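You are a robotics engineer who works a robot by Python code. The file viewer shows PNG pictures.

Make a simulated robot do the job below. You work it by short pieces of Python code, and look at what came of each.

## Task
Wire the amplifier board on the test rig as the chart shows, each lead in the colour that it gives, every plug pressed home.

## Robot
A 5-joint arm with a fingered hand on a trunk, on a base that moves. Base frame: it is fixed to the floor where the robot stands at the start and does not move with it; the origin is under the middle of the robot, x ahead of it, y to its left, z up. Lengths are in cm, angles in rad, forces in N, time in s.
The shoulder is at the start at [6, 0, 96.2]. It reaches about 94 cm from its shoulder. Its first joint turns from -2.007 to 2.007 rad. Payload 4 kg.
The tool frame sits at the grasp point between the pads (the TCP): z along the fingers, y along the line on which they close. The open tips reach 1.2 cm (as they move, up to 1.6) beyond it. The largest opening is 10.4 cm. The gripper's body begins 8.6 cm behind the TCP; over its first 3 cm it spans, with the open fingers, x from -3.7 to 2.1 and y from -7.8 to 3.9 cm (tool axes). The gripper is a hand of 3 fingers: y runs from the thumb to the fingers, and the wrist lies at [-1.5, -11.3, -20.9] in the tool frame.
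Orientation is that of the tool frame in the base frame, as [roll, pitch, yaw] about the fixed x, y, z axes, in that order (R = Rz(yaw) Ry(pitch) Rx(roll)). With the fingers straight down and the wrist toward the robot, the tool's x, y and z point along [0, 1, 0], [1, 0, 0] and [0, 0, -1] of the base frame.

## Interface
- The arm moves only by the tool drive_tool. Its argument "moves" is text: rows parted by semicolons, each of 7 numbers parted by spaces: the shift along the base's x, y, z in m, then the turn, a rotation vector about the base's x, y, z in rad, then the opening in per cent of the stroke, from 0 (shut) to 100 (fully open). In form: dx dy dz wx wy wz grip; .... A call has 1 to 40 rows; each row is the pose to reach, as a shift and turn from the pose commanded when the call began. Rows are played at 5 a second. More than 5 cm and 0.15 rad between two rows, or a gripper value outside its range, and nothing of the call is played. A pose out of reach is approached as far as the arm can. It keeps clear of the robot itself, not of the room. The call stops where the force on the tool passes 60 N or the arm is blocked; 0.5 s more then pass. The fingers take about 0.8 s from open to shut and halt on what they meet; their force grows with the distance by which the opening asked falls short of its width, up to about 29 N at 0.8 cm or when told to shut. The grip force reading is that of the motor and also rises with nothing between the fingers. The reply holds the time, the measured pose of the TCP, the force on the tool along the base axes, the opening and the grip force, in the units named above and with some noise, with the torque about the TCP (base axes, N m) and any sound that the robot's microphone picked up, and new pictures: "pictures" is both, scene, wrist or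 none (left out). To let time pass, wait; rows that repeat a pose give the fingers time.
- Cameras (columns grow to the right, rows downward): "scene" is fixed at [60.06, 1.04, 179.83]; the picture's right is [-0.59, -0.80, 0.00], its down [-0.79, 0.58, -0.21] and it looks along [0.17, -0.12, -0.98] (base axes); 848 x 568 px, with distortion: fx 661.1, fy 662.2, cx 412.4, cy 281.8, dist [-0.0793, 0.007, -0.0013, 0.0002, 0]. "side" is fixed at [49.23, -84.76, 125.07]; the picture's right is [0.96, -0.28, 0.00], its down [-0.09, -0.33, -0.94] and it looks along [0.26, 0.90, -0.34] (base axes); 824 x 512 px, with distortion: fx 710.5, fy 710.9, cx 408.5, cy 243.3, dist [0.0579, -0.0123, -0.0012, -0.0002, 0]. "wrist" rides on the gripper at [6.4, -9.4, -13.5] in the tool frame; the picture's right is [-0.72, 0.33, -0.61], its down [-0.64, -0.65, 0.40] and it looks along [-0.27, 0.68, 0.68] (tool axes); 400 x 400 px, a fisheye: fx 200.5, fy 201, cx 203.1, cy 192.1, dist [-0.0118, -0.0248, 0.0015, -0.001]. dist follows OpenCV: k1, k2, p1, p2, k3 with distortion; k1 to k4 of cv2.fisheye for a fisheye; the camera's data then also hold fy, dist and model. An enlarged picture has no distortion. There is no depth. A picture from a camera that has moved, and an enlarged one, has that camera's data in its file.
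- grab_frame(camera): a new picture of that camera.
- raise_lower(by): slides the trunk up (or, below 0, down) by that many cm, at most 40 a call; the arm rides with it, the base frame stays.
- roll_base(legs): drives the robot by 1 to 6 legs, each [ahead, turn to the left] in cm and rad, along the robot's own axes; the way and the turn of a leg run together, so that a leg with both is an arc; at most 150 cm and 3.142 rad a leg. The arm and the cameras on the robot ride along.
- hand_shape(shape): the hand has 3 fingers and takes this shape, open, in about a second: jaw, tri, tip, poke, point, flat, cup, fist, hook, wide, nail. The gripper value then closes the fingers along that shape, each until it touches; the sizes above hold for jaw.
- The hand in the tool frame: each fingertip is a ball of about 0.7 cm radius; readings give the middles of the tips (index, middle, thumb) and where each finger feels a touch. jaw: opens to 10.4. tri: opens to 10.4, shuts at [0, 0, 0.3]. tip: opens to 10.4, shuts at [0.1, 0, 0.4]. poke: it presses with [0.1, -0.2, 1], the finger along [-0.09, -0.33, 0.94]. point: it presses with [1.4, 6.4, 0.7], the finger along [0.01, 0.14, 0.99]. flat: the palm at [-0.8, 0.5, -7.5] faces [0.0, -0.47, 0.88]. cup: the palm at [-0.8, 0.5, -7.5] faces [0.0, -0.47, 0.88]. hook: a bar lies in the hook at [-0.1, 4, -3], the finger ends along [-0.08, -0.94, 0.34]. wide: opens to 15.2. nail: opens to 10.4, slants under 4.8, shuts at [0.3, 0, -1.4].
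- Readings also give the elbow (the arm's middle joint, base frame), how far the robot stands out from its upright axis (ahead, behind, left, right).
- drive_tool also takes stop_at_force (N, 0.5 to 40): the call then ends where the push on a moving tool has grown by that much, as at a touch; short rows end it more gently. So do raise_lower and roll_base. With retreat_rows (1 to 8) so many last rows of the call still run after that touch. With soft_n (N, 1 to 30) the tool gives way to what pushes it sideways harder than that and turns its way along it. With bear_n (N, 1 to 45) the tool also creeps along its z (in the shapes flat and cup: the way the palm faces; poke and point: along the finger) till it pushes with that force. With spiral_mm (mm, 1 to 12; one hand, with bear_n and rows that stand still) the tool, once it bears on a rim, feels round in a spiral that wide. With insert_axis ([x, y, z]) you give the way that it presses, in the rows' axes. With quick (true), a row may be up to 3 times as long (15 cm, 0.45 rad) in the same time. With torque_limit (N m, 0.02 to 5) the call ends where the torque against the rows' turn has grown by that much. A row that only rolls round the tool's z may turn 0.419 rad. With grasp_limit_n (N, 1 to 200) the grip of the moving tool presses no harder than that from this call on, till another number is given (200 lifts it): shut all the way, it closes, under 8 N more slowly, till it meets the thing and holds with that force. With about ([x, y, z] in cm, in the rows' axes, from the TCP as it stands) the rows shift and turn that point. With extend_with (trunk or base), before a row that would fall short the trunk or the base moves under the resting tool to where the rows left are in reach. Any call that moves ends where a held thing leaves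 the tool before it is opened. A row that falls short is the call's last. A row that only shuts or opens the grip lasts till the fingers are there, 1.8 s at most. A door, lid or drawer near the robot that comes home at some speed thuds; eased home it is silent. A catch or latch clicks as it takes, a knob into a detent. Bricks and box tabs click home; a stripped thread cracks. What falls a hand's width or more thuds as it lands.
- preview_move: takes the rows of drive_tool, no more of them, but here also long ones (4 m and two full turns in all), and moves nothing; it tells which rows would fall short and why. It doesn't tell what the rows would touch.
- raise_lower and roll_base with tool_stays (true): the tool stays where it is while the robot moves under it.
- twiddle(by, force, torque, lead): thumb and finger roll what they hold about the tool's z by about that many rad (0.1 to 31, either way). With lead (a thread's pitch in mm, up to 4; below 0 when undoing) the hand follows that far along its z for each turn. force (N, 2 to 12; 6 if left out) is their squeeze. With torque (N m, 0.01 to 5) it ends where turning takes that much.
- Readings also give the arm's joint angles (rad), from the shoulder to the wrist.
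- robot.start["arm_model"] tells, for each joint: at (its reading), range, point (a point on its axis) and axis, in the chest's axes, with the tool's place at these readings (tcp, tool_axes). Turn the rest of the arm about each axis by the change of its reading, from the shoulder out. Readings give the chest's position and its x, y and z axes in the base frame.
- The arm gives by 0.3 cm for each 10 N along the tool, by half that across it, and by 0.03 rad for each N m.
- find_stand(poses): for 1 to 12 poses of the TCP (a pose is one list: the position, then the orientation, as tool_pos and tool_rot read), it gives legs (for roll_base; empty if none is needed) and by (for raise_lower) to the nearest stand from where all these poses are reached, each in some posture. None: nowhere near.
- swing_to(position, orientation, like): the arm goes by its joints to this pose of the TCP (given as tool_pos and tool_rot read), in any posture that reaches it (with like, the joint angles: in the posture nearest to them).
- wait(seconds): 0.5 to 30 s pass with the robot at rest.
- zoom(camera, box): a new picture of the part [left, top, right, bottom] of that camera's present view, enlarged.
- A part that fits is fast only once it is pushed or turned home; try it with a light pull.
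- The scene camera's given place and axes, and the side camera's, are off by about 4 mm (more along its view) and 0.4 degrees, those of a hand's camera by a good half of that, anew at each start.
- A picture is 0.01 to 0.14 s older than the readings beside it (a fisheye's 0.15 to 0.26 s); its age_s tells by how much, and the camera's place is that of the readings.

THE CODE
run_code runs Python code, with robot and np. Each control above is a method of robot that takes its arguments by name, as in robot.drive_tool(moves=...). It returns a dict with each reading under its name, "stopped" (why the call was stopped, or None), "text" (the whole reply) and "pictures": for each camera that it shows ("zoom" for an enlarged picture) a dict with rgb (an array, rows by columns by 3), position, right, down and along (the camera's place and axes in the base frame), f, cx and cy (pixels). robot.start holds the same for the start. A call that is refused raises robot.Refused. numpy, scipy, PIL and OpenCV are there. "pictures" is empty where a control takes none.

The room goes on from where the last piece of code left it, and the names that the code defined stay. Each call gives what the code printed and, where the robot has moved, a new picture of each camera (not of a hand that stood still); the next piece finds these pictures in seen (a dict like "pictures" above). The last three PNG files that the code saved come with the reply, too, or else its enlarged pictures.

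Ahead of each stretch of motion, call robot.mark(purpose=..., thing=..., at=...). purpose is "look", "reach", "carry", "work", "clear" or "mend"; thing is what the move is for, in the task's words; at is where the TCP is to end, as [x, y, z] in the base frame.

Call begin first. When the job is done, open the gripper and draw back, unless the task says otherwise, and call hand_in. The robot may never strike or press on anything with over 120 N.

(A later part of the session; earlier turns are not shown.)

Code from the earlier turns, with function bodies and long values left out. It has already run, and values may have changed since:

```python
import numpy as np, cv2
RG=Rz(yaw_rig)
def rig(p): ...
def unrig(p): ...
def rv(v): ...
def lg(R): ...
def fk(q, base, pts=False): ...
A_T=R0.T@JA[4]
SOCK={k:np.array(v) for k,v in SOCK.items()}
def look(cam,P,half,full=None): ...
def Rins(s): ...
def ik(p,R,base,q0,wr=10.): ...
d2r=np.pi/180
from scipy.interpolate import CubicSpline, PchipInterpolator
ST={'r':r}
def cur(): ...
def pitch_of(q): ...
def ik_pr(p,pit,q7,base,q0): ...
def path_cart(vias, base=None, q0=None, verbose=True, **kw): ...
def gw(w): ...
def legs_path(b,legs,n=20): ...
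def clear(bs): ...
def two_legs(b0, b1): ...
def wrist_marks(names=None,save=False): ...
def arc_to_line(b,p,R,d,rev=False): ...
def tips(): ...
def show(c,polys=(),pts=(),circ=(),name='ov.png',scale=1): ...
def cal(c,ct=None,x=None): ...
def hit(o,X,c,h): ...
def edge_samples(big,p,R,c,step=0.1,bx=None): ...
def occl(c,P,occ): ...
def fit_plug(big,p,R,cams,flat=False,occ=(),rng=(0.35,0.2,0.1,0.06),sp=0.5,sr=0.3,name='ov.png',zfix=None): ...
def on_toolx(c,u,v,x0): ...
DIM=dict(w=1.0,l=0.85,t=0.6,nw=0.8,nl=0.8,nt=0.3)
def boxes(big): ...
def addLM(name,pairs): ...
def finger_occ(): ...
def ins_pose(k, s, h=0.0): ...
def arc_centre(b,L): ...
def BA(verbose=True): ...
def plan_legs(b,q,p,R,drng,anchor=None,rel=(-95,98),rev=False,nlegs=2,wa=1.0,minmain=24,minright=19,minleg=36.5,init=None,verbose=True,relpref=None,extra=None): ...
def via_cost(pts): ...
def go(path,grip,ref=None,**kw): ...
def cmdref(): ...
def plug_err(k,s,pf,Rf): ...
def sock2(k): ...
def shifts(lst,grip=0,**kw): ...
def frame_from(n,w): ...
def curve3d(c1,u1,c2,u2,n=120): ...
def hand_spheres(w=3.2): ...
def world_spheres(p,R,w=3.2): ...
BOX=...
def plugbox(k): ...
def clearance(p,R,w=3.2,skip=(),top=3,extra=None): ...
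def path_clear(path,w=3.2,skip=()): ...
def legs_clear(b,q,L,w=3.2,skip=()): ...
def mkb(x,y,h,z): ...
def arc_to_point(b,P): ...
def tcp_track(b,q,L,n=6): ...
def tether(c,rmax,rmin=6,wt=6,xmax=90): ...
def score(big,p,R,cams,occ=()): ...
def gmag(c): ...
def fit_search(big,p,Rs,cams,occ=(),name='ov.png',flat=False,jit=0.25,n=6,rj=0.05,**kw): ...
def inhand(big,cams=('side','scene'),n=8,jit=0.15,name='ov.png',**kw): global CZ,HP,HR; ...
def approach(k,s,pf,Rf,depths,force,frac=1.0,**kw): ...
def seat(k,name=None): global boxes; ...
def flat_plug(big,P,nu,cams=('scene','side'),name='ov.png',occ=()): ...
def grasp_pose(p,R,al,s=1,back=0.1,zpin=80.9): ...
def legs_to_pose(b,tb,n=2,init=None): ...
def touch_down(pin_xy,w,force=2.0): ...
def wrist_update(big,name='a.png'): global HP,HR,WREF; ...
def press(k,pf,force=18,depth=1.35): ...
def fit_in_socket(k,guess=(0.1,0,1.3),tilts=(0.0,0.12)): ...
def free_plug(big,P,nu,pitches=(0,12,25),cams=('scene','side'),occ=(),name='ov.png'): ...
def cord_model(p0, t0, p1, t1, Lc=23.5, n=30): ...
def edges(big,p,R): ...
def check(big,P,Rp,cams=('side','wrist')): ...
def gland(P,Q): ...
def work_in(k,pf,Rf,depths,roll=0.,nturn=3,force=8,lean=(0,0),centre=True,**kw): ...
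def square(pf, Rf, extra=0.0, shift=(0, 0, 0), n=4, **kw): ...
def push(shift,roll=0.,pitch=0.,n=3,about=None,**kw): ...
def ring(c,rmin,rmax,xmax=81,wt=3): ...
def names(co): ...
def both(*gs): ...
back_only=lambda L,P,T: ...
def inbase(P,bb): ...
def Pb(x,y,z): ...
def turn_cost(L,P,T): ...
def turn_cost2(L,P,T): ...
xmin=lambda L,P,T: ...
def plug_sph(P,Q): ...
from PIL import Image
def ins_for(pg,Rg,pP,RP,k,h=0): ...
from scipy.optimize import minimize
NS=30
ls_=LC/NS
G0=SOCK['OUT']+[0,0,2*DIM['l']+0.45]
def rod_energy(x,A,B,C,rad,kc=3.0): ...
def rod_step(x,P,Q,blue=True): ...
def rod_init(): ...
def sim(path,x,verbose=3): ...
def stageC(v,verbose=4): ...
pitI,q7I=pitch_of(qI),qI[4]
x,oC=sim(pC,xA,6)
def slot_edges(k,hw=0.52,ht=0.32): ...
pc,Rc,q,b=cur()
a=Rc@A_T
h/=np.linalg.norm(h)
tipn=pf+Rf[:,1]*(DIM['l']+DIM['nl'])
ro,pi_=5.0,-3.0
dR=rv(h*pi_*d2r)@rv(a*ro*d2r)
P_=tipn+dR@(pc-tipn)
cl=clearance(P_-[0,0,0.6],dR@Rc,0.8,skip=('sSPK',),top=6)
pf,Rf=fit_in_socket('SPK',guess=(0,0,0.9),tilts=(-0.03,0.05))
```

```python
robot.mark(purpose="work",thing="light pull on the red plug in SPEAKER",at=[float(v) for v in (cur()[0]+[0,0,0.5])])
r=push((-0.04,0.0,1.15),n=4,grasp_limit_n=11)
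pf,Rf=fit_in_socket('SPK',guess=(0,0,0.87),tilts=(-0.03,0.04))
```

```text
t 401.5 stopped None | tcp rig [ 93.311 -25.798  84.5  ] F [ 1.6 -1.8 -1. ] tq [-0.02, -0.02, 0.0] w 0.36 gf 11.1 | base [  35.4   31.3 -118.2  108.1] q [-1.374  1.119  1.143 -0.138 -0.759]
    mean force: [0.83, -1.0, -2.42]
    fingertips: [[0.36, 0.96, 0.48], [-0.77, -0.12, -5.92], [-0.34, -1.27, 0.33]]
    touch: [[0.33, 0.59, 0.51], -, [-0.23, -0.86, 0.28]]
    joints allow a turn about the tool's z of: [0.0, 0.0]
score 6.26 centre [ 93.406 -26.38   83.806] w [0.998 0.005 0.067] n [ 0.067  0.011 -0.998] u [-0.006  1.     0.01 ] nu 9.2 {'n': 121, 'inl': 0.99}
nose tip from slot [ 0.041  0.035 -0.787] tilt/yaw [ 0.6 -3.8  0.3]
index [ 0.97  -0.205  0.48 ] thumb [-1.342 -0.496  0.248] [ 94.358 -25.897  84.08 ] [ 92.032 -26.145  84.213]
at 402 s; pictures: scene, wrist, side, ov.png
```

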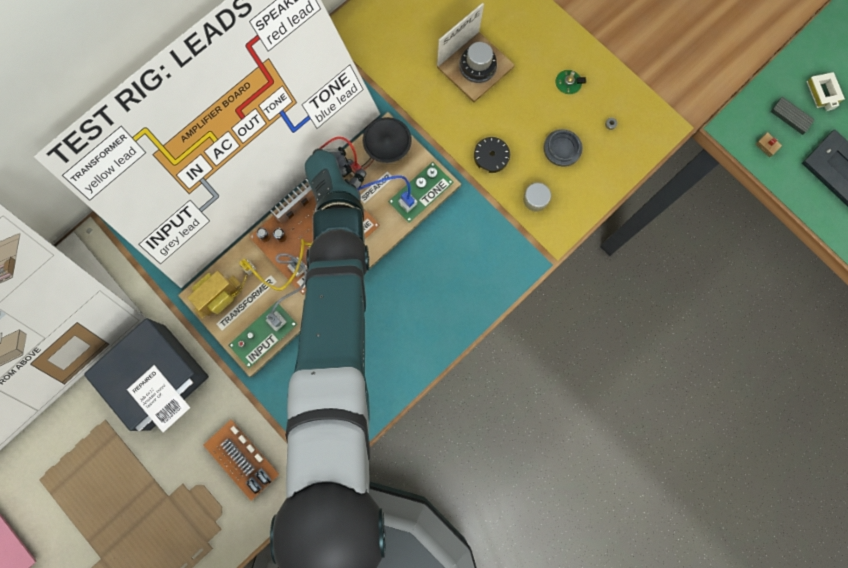

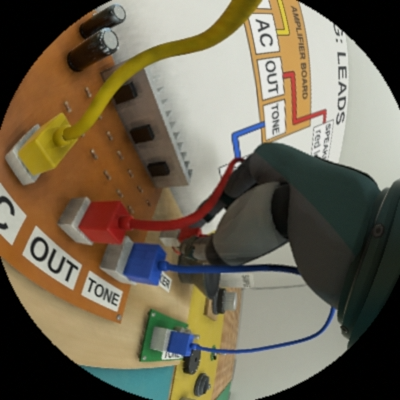

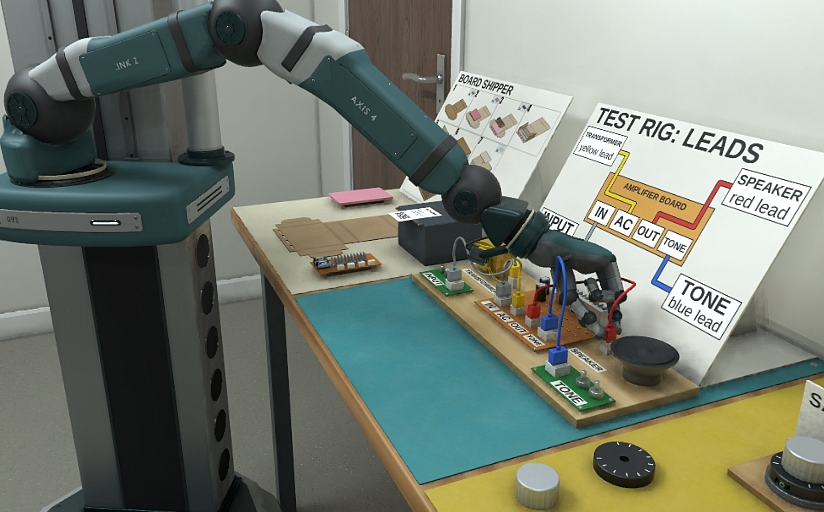

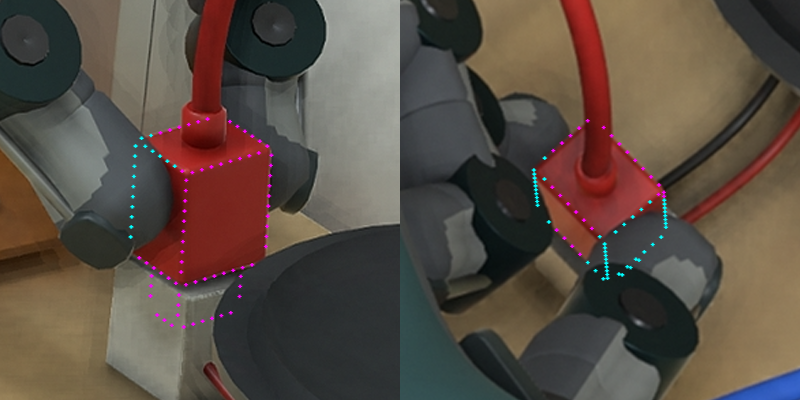

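```python
pc,Rc,q,b=cur()
print(clearance(pc-[0,0,0.3],Rc,2.3,skip=('sSPK',),top=5))
robot.mark(purpose="clear",thing="red plug in SPEAKER",at=[float(v) for v in pc])
r=shifts([[0.03,0,-0.35],[0.05,0,-0.62],[0.05,0,-0.62],[0.05,0,-0.5],[0.05,0,-0.2],[0.05,0,0.0]],grip=[0,0,0,gw(2.2),gw(2.2),gw(2.2)])
pf,Rf=fit_in_socket('SPK',guess=(0,0,0.87),tilts=(-0.03,0.04))
z1=look('side',SOCK['SPK']+unrig([0,3,5]),70);z2=look('scene',SOCK['SPK']+unrig([0,3,5]),60)
Image.fromarray(z1['rgb']).save('c0.png');Image.fromarray(z2['rgb']).save('c1.png')
```

```text
[(-1.3, 'cord blue', 29), (1.4, 'pTONE', 25), (1.6, 'wood', 20), (1.9, 'cord yellow', 47), (1.9, 'sink', 5)]
t 403.2 stopped None | tcp rig [ 93.12  -25.795  84.53 ] F [-0.2 -0.1  0.4] tq [-0.01, -0.03, 0.0] w 2.52 gf 0.0 | base [  35.4   31.3 -118.2  108.1] q [-1.374  1.115  1.148 -0.14  -0.759]
    fingertips: [[0.05, 2.0, 0.43], [-0.98, -0.38, -4.85], [-0.01, -1.99, 0.29]]
    joints allow a turn about the tool's z of: [0.0, 0.0]
score 6.11 centre [ 93.399 -26.386  83.796] w [0.999 0.024 0.048] n [ 0.048  0.009 -0.999] u [-0.024  1.     0.008] nu 10.7 {'n': 203, 'inl': 0.99}
nose tip from slot [ 0.002  0.027 -0.798] tilt/yaw [ 0.5 -2.7  1.4]
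index [ 1.762 -0.635  0.142] thumb [-2.18  -0.257  0.652] [ 95.124 -26.207  84.515] [ 91.193 -25.788  83.954]
at 403 s; pictures: scene, wrist, side, ov.png, c0.png, c1.png
```

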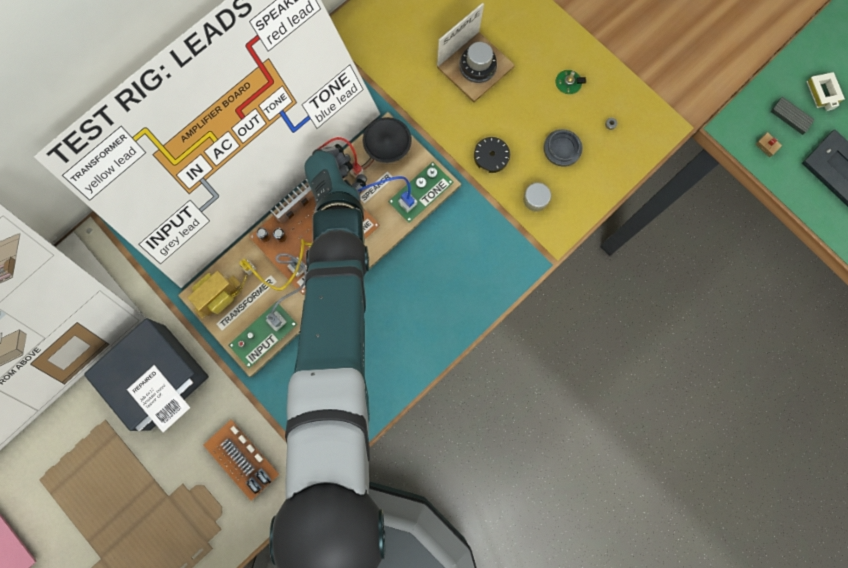

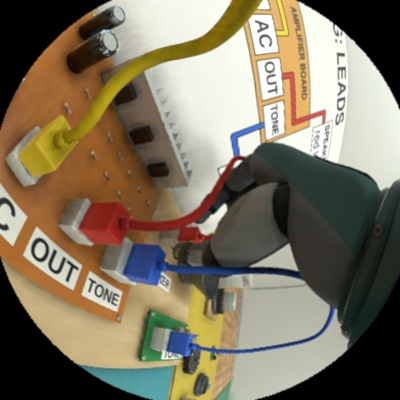

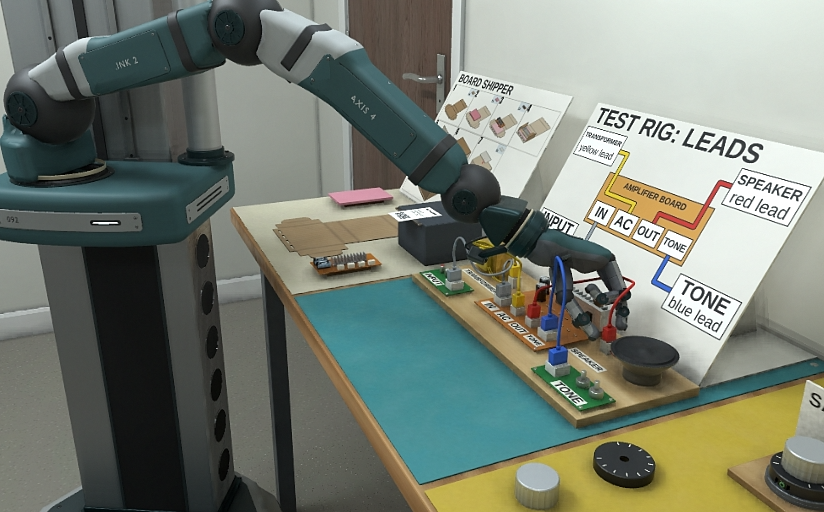

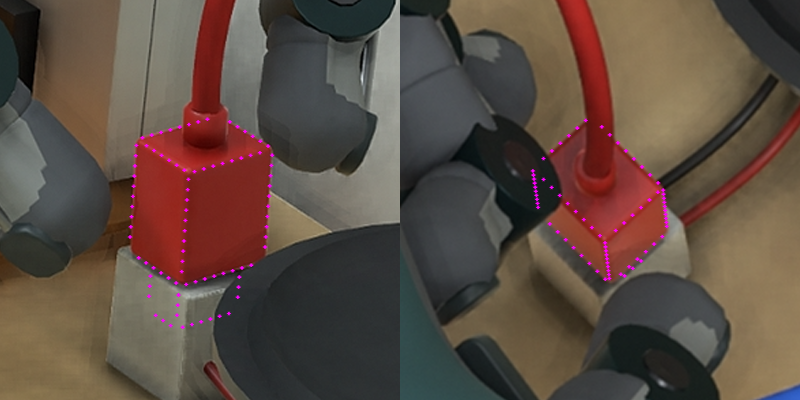

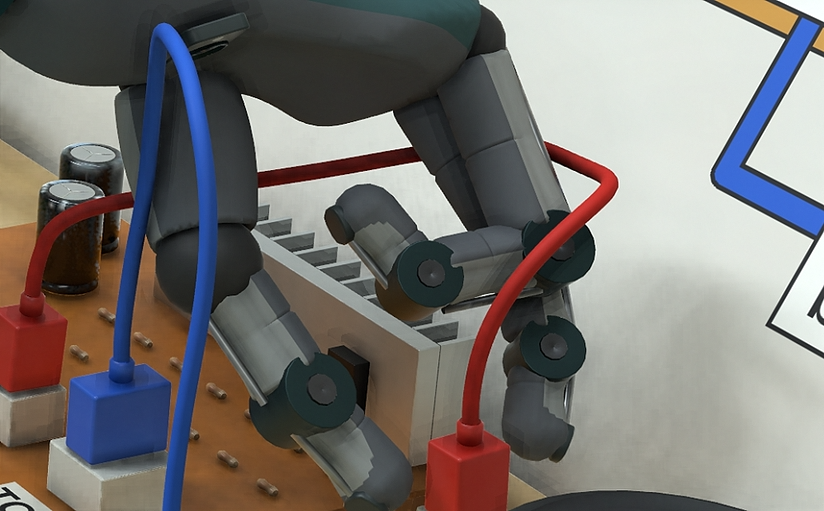

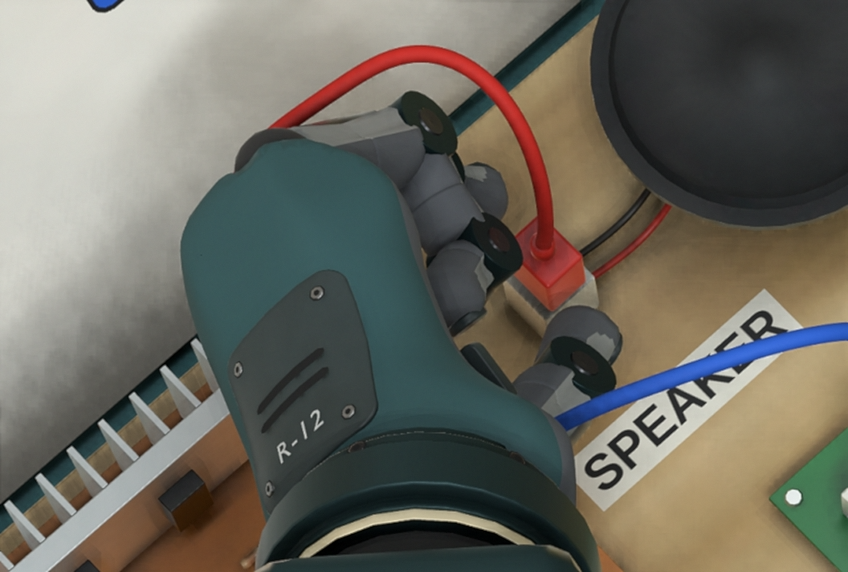

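```python
plugbox('SPK')
pc,Rc,q,b=cur()
G1=SOCK['SPK']+[0,0,2*DIM['l']+0.45]
def rod_fixed(x,P,Q,w):
    A=np.array([G0-[0,0,ls_],G0]);B=np.array([G1,G1-[0,0,ls_]]);C,rad=world_spheres(P,Q,w)
    s=minimize(lambda x:rod_energy(x,A,B,C,rad)[:2],x.ravel(),jac=True,method='L-BFGS-B',options=dict(maxiter=1500,maxcor=30))
    e,_,g=rod_energy(s.x,A,B,C,rad);return s.x.reshape(-1,3),np.vstack([A,s.x.reshape(-1,3),B]),e,np.linalg.norm(g[-1]+g[-2])
xs,Xs,e,F=rod_fixed(x,pc,Rc,2.4);print(e,F,(Xs@RG)[::4].round(1).tolist())
print('tool z',rig(Rc[:,2]))
for d in ([0,0,1],[-0.1,0.3,1],[-0.15,0.6,1]):
    xx=xs.copy();o=[]
    for s in np.arange(0.5,14.1,0.5):
        P=pc+unrig(np.array(d)*s);xx,X,e,F=rod_fixed(xx,P,Rc,2.4);o.append((e,F,clearance(P,Rc,2.4,skip=('blue',),top=1)[0]))
    print(d,'E',np.round([a[0] for a in o[::2]],2),'maxF',round(max(a[1] for a in o),3),min(a[2] for a in o),'top',rig(X[X[:,2].argmax()]).round(1))
```

```text
1.0234419091100426 0.0731461653271338 [[88.2, -17.1, 84.3], [89.1, -17.1, 87.3], [91.4, -17.3, 89.4], [94.0, -18.1, 90.9], [96.2, -20.0, 91.8], [96.7, -23.0, 91.5], [95.6, -25.4, 89.9], [94.1, -26.3, 87.4], [93.5, -26.4, 84.3]]
tool z [ 0.084 -0.606 -0.791]
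[0, 0, 1] E [1.1  1.09 1.11 1.16 0.88 0.87 0.86 0.86 0.86 0.86 0.86 0.86 0.86 0.86] maxF 0.242 (0.2, 'pSPK', 0) top [ 90.8 -21.7  94.1]
[-0.1, 0.3, 1] E [1.08 1.06 1.05 1.04 1.   0.96 0.93 0.91 0.86 0.86 0.86 0.86 0.86 0.86] maxF 0.204 (0.2, 'pSPK', 0) top [ 90.9 -21.7  94.1]
[-0.15, 0.6, 1] E [1.07 1.05 1.03 1.02 1.   0.97 0.96 0.94 0.92 0.86 0.86 0.86 0.86 0.86] maxF 0.186 (0.2, 'pSPK', 0) top [ 90.8 -21.8  94.1]
at 403 s; pictures: none, as the robot has not moved
```

```python
pc,Rc,q,b=cur()
pU=pc+unrig([-2.0,4.0,14])
robot.mark(purpose="clear",thing="red lead and the test rig",at=[float(v) for v in pU])
path=path_cart([(pc+unrig([-0.25,1.2,3]),pitch_of(q),q[4]),(pc+unrig([-0.8,2.8,8]),pitch_of(q),q[4]),(pU,pitch_of(q)+0.05,q[4])],vmax=1.5);print(len(path),path_clear(path[2:],2.4,skip=('blue',)))
r=go(path,gw(2.4),stop_at_force=5)
```

```text
12 ((1.7, 'cord yellow', 50), 0)
t 405.5 stopped stopped in row 4: the force on the tool changed by as much as was asked; the commanded pose now lies on the row's line, as far along as the tool got | tcp rig [ 92.944 -24.604  87.7  ] F [-1.5 -0.4 -2.5] tq [-0.02, 0.04, 0.01] w 2.42 gf 0.0 | base [  35.4   31.3 -118.2  108.1] q [-1.384  1.021  1.234 -0.129 -0.761]
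    fingertips: [[0.05, 2.0, 0.43], [-0.85, -0.39, -4.68], [-0.01, -1.99, 0.29]]
    joints allow a turn about the tool's z of: [0.0, 0.0]
    stopped in row 4: the force on the tool changed by as much as was asked; the commanded pose now lies on the row's line, as far along as the tool got
at 406 s; pictures: scene, wrist, side
```

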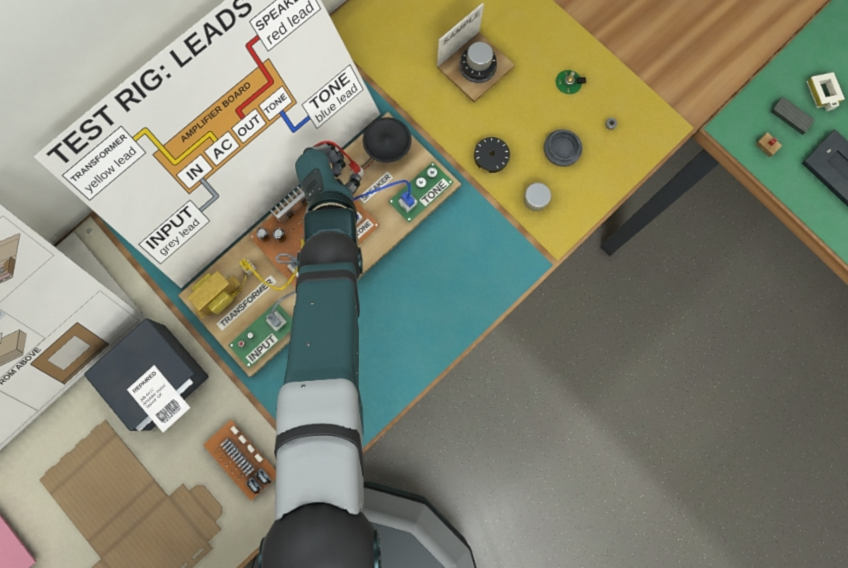

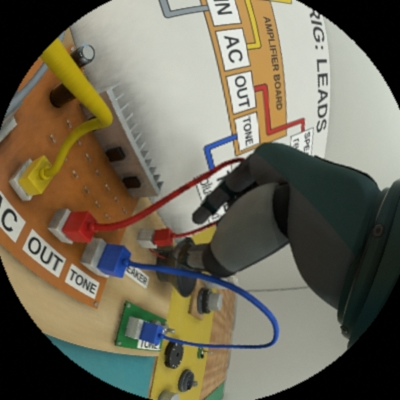

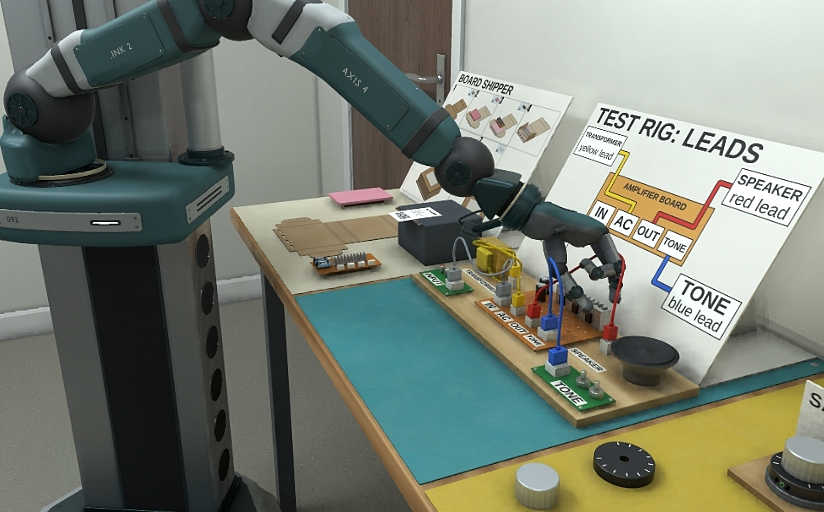

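```python
seat('SPK');seat('OUT')
z1=look('side',SOCK['SPK']+unrig([0,3,6]),65);z2=look('scene',SOCK['SPK']+unrig([0,3,7]),45);z3=look('wrist',SOCK['SPK']+unrig([0,3,6]),90)
for i,z in enumerate((z1,z2,z3)): Image.fromarray(z['rgb']).save('c%d.png'%i)
```

```text
score 5.97 centre [ 93.44  -26.503  83.995] w [ 0.998  0.02  -0.057] n [-0.057 -0.003 -0.998] u [-0.02   1.    -0.002] nu -176.8 {'n': 165, 'inl': 0.92}
SPK nose tip from slot [-0.128 -0.11  -0.599] tilt/yaw [-0.1  3.2  1.1]
score 4.05 centre [ 88.269 -17.182  83.842] w [ 0.999 -0.006 -0.047] n [-0.047  0.052 -0.998] u [0.009 0.999 0.051] nu 132.0 {'n': 111, 'inl': 0.99}
OUT nose tip from slot [-0.028 -0.004 -0.751] tilt/yaw [ 3.   2.7 -0.4]
at 406 s; pictures: c0.png, c1.png, c2.png
```

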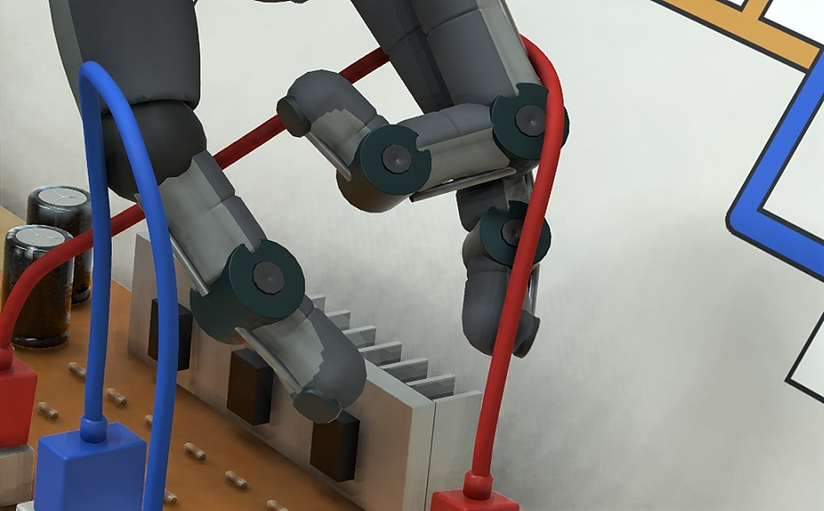

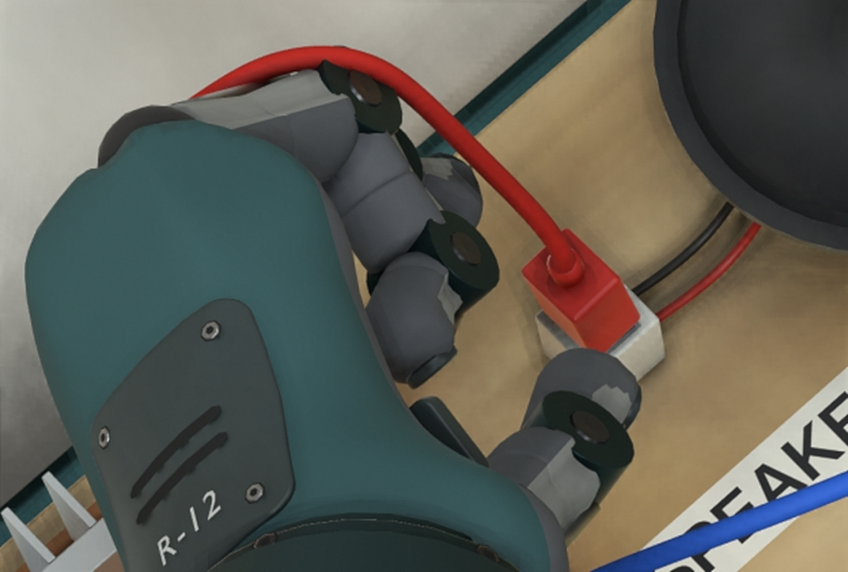

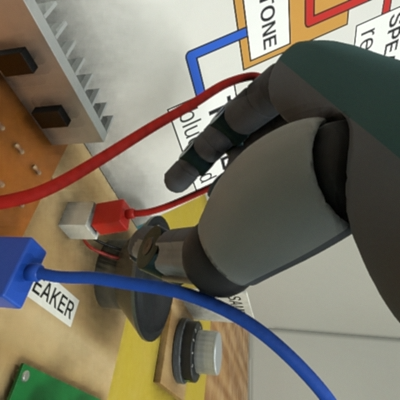

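```python
seat('SPK',name='c0.png');seat('OUT',name='c1.png')
ims=[]
for cam,h,k in (('side',22,'SPK'),('wrist',25,'SPK'),('wrist',30,'OUT')):
    c=look(cam,SOCK[k]+[0,0,0.5],h);ims.append(cv2.resize(c['rgb'],(int(c['rgb'].shape[1]*450/c['rgb'].shape[0]),450)))
Image.fromarray(np.hstack(ims)).save('c2.png')
```

```text
score 5.97 centre [ 93.439 -26.503  83.996] w [ 0.999  0.021 -0.05 ] n [-0.05   0.001 -0.999] u [-0.021  1.     0.002] nu 178.8 {'n': 163, 'inl': 0.92}
SPK nose tip from slot [-0.119 -0.104 -0.599] tilt/yaw [0.1 2.9 1.2]
score 4.07 centre [ 88.263 -17.193  83.848] w [ 0.999 -0.007 -0.044] n [-0.044  0.052 -0.998] u [0.009 0.999 0.051] nu 130.2 {'n': 113, 'inl': 0.99}
OUT nose tip from slot [-0.028 -0.015 -0.745] tilt/yaw [ 2.9  2.5 -0.5]
at 406 s; pictures: c0.png, c1.png, c2.png
```

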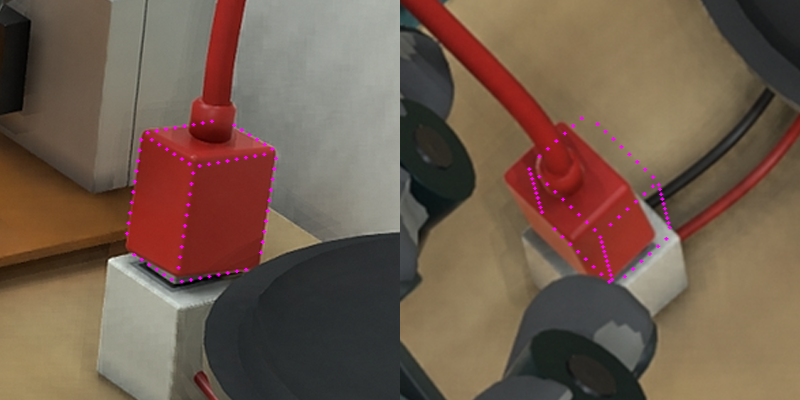

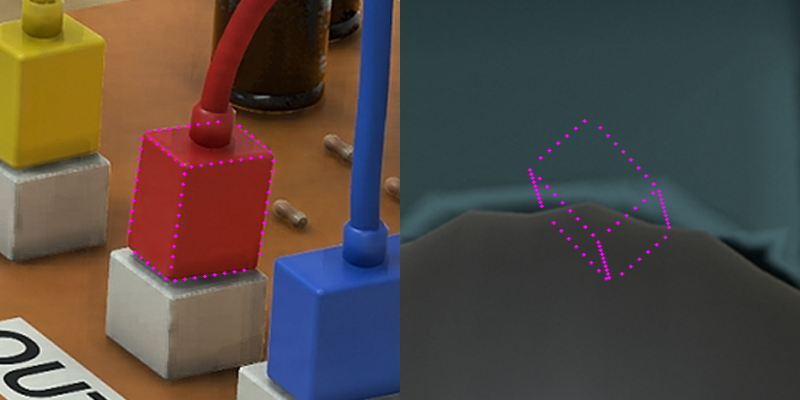

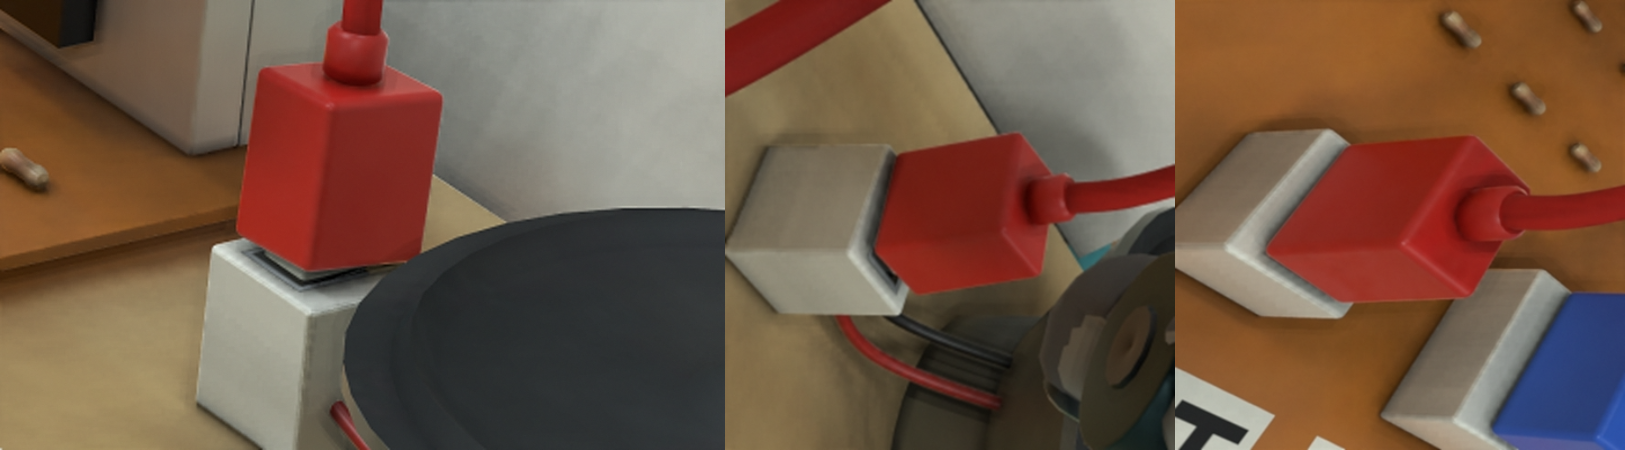

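```python
def dense_hand(w):
    h=w/2+0.8
    ch=[[(0,h,.4,.75),(0,h+.8,-.9,.85),(0.1,2.9+.45*h,-3.3,0.95),(.5,3.3,-7.5,1.1)],[(-.9,-.4,-4.7,.75),(-1.1,.35,-3.05,.85),(-1.1,3.4,-2.9,.95),(-1.3,3,-7.3,1.1)],
        [(0,-h,.25,.85),(0,-h-1,-1.6,1.),(0,-3.1-.5*h,-4.8,1.25),(-.2,-3.8,-7.5,1.7)],[(-.7,2,-8.8,2.2),(-1,-2,-11,2.7),(-1.3,-5,-13,3.1),(-1.5,-7.1,-15.3,3.8)]]
    out=[]
    for c in ch:
        c=np.array(c,float);out.append(c[0])
        for a,b_ in zip(c,c[1:]): out+=[a+(b_-a)*f for f in np.linspace(0,1,19)[1:]]
    return np.array(out)
def rodf(X,P,Q,P0_,Q0_,w,N,mu=1.0,its=3):
    H=dense_hand(w);C=P+H[:,:3]@Q.T;rad=H[:,3]+0.25;A=X[:2];B=X[-2:]
    Xc=P+((X-P0_)@Q0_)@Q.T;kc=20.
    def near(Y):
        D=Y[:,None]-C[None];d=np.linalg.norm(D,axis=-1);j=(d-rad).argmin(1);i=np.arange(len(Y));return np.maximum(0,rad[j]-d[i,j]),D[i,j]/d[i,j][:,None]
    x=np.where((N>0)[:,None],Xc,X)[2:-2].ravel()
    for it in range(its):
        n0=near(np.vstack([A,x.reshape(-1,3),B]))[1]
        def f(x):
            e,_,g=rod_energy(x,A,B,np.zeros((1,3)),np.zeros(1));Y=np.vstack([A,x.reshape(-1,3),B]);pen,n=near(Y)
            e+=0.5*kc*(pen**2).sum();g=g-kc*pen[:,None]*n
            U=Y-Xc;U=U-n0*(U*n0).sum(1)[:,None];u=np.sqrt((U**2).sum(1)+0.01**2);e+=(mu*N*u).sum();g=g+(mu*N/u)[:,None]*U
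            return e,g[2:-2].ravel()
        x=minimize(f,x,jac=True,method='L-BFGS-B',options=dict(maxiter=500,maxcor=25)).x
        Y=np.vstack([A,x.reshape(-1,3),B]);N=kc*near(Y)[0]
    g=rod_energy(x,A,B,np.zeros((1,3)),np.zeros(1))[2]
    return Y,N,max(np.linalg.norm(g[-1]+g[-2]),np.linalg.norm(g[0]+g[1]))
def simf(pth,X,start,w=2.4,mu=1.0):
    N=np.zeros(len(X));Pp,Qp=start;X,N,F=rodf(X,Pp,Qp,Pp,Qp,w,N,0);Fs=[];Ns=[]
    ws=np.interp(np.linspace(0,1,len(pth)),np.linspace(0,1,len(np.atleast_1d(w))),np.atleast_1d(w)) if np.ndim(w) else [w]*len(pth)
    for (P,Q),w_ in zip(pth,ws):
        X,N,F=rodf(X,P,Q,Pp,Qp,w_,N,mu);Pp,Qp=P,Q;Fs.append(F);Ns.append(N.sum())
    return X,np.array(Fs),np.array(Ns)
import time;t0=time.time()
pL,RL=pc.copy(),Rc.copy()   # pose at the release
X1,Fs,Ns=simf([(pL+unrig([-0.06,0.38,1])*s,RL) for s in np.arange(0.25,5.1,0.25)],Xs,(pL,RL));print(Fs.round(2),time.time()-t0)
pc,Rc,q,b=cur();H=dense_hand(2.4)[::3]
c=cal(look('side',SOCK['SPK']+unrig([0,3,6]),65));show(c,polys=list(zip(X1[1:-2],X1[2:-1])),circ=[(pc+Rc@h_[:3],h_[3]) for h_ in H[:40]],name='ov.png');
```

```text
[ 0.98  1.74  2.32  3.37  4.82  6.19  7.38  8.38  9.69 10.71 11.98 13.45 14.96 16.26 17.24 17.54 18.85 19.65 20.84 22.27] 5.747063398361206
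at 406 s; pictures: ov.png
```

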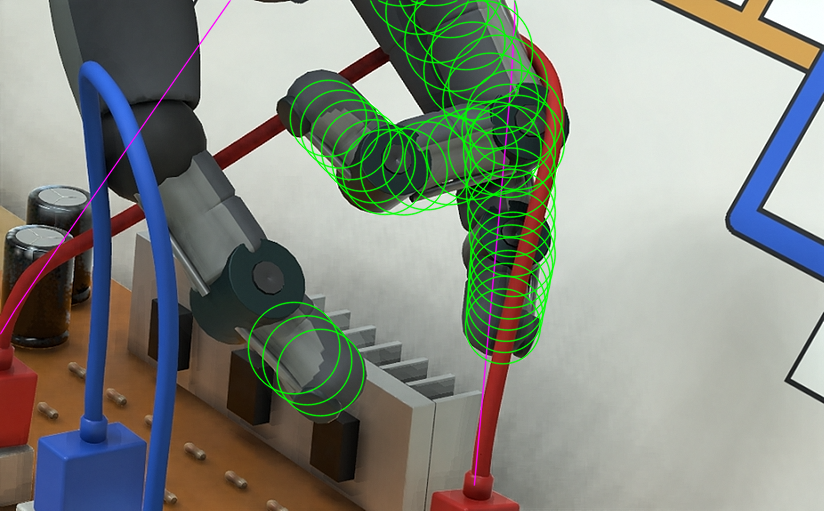

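```python
pc,Rc,q,b=cur()
tp=[pc+Rc@np.array(v) for v in ((1.65,3.5,-5.4),(0.7,4.85,-5.0),(-1.4,4.55,-4.6),(-2.4,3.6,-3.7))]
K=np.array([G0,G0+unrig([0.3,0,1.5]),G0+unrig([1.5,-0.3,2.9])]+tp+[G1+unrig([0.15,0.1,1.5]),G1])
t=np.r_[0,np.cumsum(np.linalg.norm(np.diff(K,axis=0),axis=1))];print('len',t[-1])
Xi=PchipInterpolator(t,K)(np.linspace(0,t[-1],NS+1));Xi=np.vstack([G0-[0,0,ls_],Xi,G1-[0,0,ls_]])
Hh=dense_hand(2.4);Ch=pc+Hh[:,:3]@Rc.T;N0=((np.linalg.norm(Xi[:,None]-Ch[None],axis=-1)-Hh[:,3]).min(1)<0.5)*1.0
Xn,Nn,Fn=rodf(Xi,pc,Rc,pc,Rc,2.4,N0,mu=3);print(Fn,Nn.sum())
c=cal(look('side',SOCK['SPK']+unrig([0,3,6]),65));show(c,polys=list(zip(Xn[1:-2],Xn[2:-1])),name='ov.png')
def simf(pth,X,N,start,w=2.4,mu=1.0):
    Pp,Qp=start;Fs=[];Ns=[]
    ws=np.interp(np.linspace(0,1,len(pth)),np.linspace(0,1,len(w)),w) if np.ndim(w) else [w]*len(pth)
    for (P,Q),w_ in zip(pth,ws):
        X,N,F=rodf(X,P,Q,Pp,Qp,w_,N,mu);Pp,Qp=P,Q;Fs.append(F);Ns.append(N.sum())
    return X,N,np.array(Fs),np.array(Ns)
X2,N2,Fs,Ns=simf([(pc+unrig([-0.06,0.38,1])*s,Rc) for s in np.arange(0.25,2.1,0.25)],Xn,Nn,(pc,Rc));print('on up',Fs.round(2))
down=[(pc+(pL-pc)*f,Rc) for f in np.linspace(0,1,13)[1:]]
Xd,Nd,Fs,Ns=simf(down,Xn,Nn,(pc,Rc));print('back down',Fs.round(2),Ns.round(2))
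```

```text
len 25.009847107669618
2.6917689858117364 3.9981868907495643
on up [3.66 4.77 5.49 6.38 6.97 7.57 8.58 9.1 ]
back down [1.06 0.71 0.47 0.07 0.09 0.09 0.09 0.11 0.07 0.06 0.1  0.06] [2.94 1.43 0.3  0.07 0.07 0.07 0.08 0.06 0.19 0.11 0.04 0.18]
at 406 s; pictures: ov.png
```

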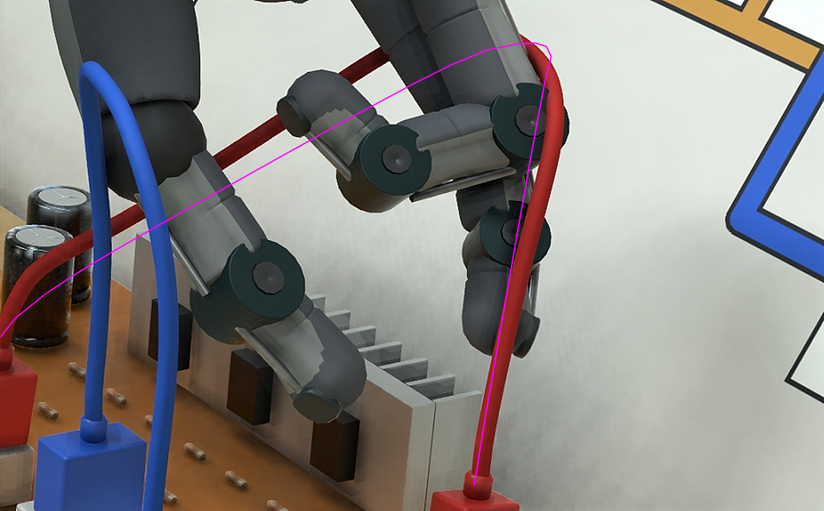

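```python
LC=24.9;ls_=LC/NS
Xi=PchipInterpolator(t,K)(np.linspace(0,t[-1],NS+1));Xi=np.vstack([G0-[0,0,ls_],Xi,G1-[0,0,ls_]])
Xn,Nn,Fn=rodf(Xi,pc,Rc,pc,Rc,2.4,N0*0.5,mu=3);print(Fn,Nn.sum())
show(c,polys=list(zip(Xn[1:-2],Xn[2:-1])),name='ov.png')
X2,N2,Fs,Ns=simf([(pc+unrig([-0.06,0.38,1])*s,Rc) for s in np.arange(0.25,2.1,0.25)],Xn,Nn,(pc,Rc));print('on up',Fs.round(2))
Xd,Nd,Fs,Ns=simf(down,Xn,Nn,(pc,Rc));print('back down',Fs.round(2),Ns.round(2))
qL=ik(pL,RL,b,q)[0];pit0=pitch_of(qL);q70=qL[4];pl=rig(pL);print(pl,pit0,q70)
def exit_try(v,mu=1.2,w=2.4,label=''):
    vv=[(unrig(pl+np.array(a[:3])),pit0+a[3],q70+a[4]) for a in v]
    pth=path_cart(vv,q0=qL,vmax=0.35,wmax=0.02,ease=False,verbose=False)
    X,N,Fs,Ns=simf(pth,Xd,Nd,(pL,RL),w=w,mu=mu)
    cl=[clearance(P,Q,2.4,skip=('blue',),top=1)[0] for P,Q in pth[3:]];cb=[min(a for a in clearance(P,Q,2.4,top=40) if a[1]=='cord blue')[0] for P,Q in pth]
    print(label,len(pth),'maxF',Fs.max().round(2),'at',Fs.argmax(),'end N',Ns[-1].round(2),'last touch',int(np.nonzero(Ns>1e-3)[0].max()) if (Ns>1e-3).any() else None,min(cl),'blue',min(cb),'q3min',ST['Qs'][:,2].min().round(2))
    return vv
exit_try([(-0.2,1.2,3,0,0),(-0.8,2.8,8,0,0)],label='as done')
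exit_try([(0,2,1,0,0),(-0.3,5,3.5,0,0),(-1,8,9,0,0),(-2,9,14,0,0)],label='level')
exit_try([(-0.3,1.0,1.2,0.1,-0.1),(-1.5,2,3,0.35,-0.4),(-3,3,7,0.6,-0.8),(-5,4,14,0.7,-1.0)],label='turn')
exit_try([(-0.3,1.0,1.2,0.15,0),(-1.5,2,3,0.45,0),(-3,3,7,0.7,0),(-5,4,14,0.75,0)],label='pitch only')
exit_try([(-0.2,1.0,1.2,0.05,-0.2),(-0.5,2,3,0.15,-0.6),(-1.5,3,7,0.3,-1.0),(-4,4,14,0.5,-1.1)],label='roll')
```

```text
0.23533991897219173 0.5472785227053745
on up [0.32 0.42 0.47 0.4  0.22 0.12 0.18 0.12]
back down [0.15 0.05 0.06 0.07 0.06 0.07 0.05 0.09 0.04 0.04 0.05 0.04] [0.1  0.04 0.05 0.05 0.05 0.05 0.09 0.   0.11 0.05 0.02 0.06]
[ 93.12  -25.795  84.53 ] 2.1231207547876747 -0.7594062620243448
as done 25 maxF 32.7 at 24 end N 35.62 last touch 24 (0.7, 'pSPK', 0) blue -1.3 q3min 1.16
level 51 maxF 35.05 at 35 end N 0.0 last touch 39 (0.6, 'pSPK', 0) blue -1.3 q3min 1.16
turn 73 maxF 2.23 at 33 end N 0.0 last touch 65 (0.2, 'pSPK', 0) blue -1.3 q3min 0.68
pitch only 59 maxF 12.67 at 38 end N 0.0 last touch 51 (0.2, 'pSPK', 0) blue -1.3 q3min 0.21
roll 76 maxF 3.49 at 45 end N 0.0 last touch 70 (0.1, 'pSPK', 0) blue -1.4 q3min 1.06
at 406 s; pictures: ov.png
```

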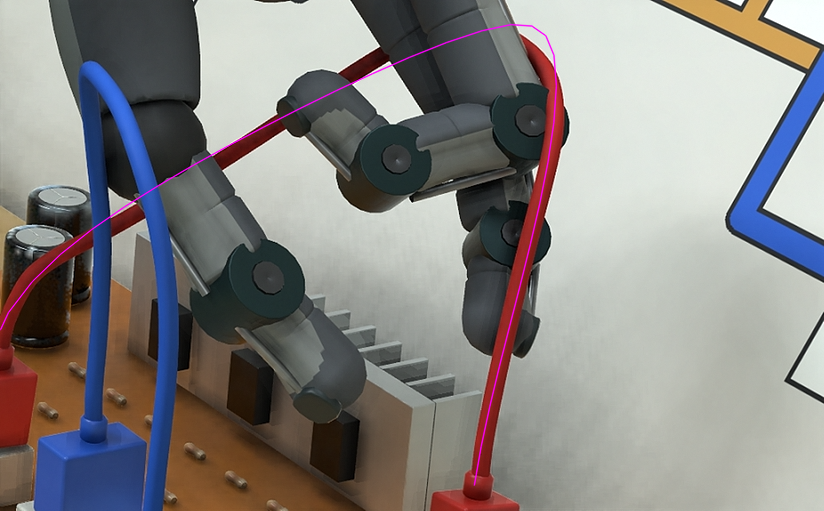

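```python
t0=time.time()
print({k:BOX[k] for k in ('sink','spk','pTONE','pOUT','pSPK')})
LC=24.5;ls_=LC/NS
Xi=PchipInterpolator(t,K)(np.linspace(0,t[-1],NS+1));Xi=np.vstack([G0-[0,0,ls_],Xi,G1-[0,0,ls_]])
Xn,Nn,Fn=rodf(Xi,pc,Rc,pc,Rc,2.4,N0*0.5,mu=3);Xd,Nd,Fs,Ns=simf(down,Xn,Nn,(pc,Rc));print(Fn,Fs[-1])
exit_try([(-0.3,1.2,0.8,0.1,-0.1),(-1.5,2.5,1.8,0.4,-0.6),(-3,3.5,3.5,0.65,-1.2),(-5,4,8,0.8,-1.5),(-8,4,14,0.85,-1.6)],label='A')
exit_try([(-0.3,1.2,0.8,0.1,-0.1),(-2,3,1.8,0.4,-0.3),(-4.5,4,3.5,0.7,-0.6),(-7,4,8,0.9,-0.8),(-10,4,14,0.95,-0.9)],label='B')
exit_try([(-0.3,1.2,0.8,0.05,-0.15),(-1.2,2.5,1.8,0.2,-0.7),(-2.5,3.5,3.5,0.35,-1.3),(-5,4,8,0.5,-1.6),(-8,4,14,0.6,-1.7)],label='C')
print(time.time()-t0)
```

```text
{'sink': ((95.1, 98), (-22.4, -12.1), (81, 84.9)), 'spk': ((89.6, 97), (-36.6, -29.2), (81, 84.8)), 'pTONE': ((np.float64(87.23254914046188), np.float64(89.23254914046188)), (np.float64(-21.457608837821198), np.float64(-20.357608837821196)), (np.float64(82.95220616619106), np.float64(84.65220616619106))), 'pOUT': ((np.float64(87.5199566577501), np.float64(88.9199566577501)), (np.float64(-17.642921364260083), np.float64(-16.54292136426008)), (np.float64(82.95060717298892), np.float64(84.65060717298893))), 'pSPK': ((np.float64(92.77543620202103), np.float64(94.17543620202103)), (np.float64(-26.947558030994237), np.float64(-25.847558030994236)), (np.float64(82.9493651664136), np.float64(84.6493651664136)))}
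0.7589754336124851 0.04245039515801527
A 108 maxF 0.81 at 5 end N 0.0 last touch 89 (0.2, 'pSPK', 0) blue -1.3 q3min 0.73
B 83 maxF 0.87 at 21 end N 0.0 last touch 67 (0.2, 'pSPK', 0) blue -1.3 q3min 0.21
C 107 maxF 0.66 at 7 end N 0.0 last touch 89 (-1.3, 'cord yellow', 30) blue -1.3 q3min 1.16
161.24702525138855
at 406 s; pictures: none, as the robot has not moved
```

```python
pc,Rc,q,b=cur()
pit_n=0.5*(pitch_of(q)+pitI);q7_n=0.5*(q[4]+q7I)
Rn=fk(ik_pr(pL,pit_n,q7_n,b,q),b)[1];print('tool y',rig(Rn[:,1]))
pin=SOCK['SPK']+unrig([0.03,0.22,1.3]);pN=pin-Rn@np.array([0,0,0.35])
path=path_cart([(pc+(pN-pc)*0.5+unrig([0,0.15,0]),None),(pN,pit_n,q7_n)],vmax=1.0);print(len(path),rig(pN),path_clear(path,2.4,skip=('blue',)))
robot.mark(purpose="mend",thing="red plug in SPEAKER, tilted by a tug on its cord",at=[float(v) for v in pN])
r=go(path,gw(2.4))
cs=[cal(look(c_,SOCK['SPK']+[0,0,1.0],h)) for c_,h in (('side',58),('scene',60))]
pf,Rf=fit_search(False,SOCK['SPK']+unrig([0.05,0.12,0.95]),[rv(unrig([a_,0.06,0]))@Rins(1) for a_ in (-0.15,-0.08,0)],cs,occ=finger_occ(),n=4,jit=0.07,rj=0.02,rng=(0.15,0.1,0.06));plug_err('SPK',1,pf,Rf)
T=tips();print('index',Rf.T@(T[0]-pf),'thumb',Rf.T@(T[2]-pf))
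```

```text
tool y [ 0.995 -0.049  0.087]
6 [ 93.492 -25.964  84.526] ((0.4, 'pSPK', 20), 4)
t 407.2 stopped None | tcp rig [ 93.621 -25.896  84.64 ] F [-0.2  0.  -0.1] tq [0.02, -0.01, -0.01] w 2.61 gf 0.0 | base [  35.4   31.3 -118.2  108.1] q [-1.379  1.131  1.077 -0.023 -0.834]
    fingertips: [[0.05, 2.0, 0.43], [-0.88, -0.25, -4.72], [-0.01, -1.99, 0.29]]
    joints allow a turn about the tool's z of: [0.0, 0.0]
score 6.74 centre [ 93.606 -26.282  83.853] w [ 0.997  0.01  -0.079] n [-0.078 -0.064 -0.995] u [-0.015  0.998 -0.063] nu -140.5 {'n': 199, 'inl': 0.96}
nose tip from slot [ 0.002  0.009 -0.735] tilt/yaw [-3.7  4.5  0.7]
index [ 1.974 -0.757 -0.003] thumb [-1.974 -0.248  0.302]
at 407 s; pictures: scene, wrist, side, ov.png
```

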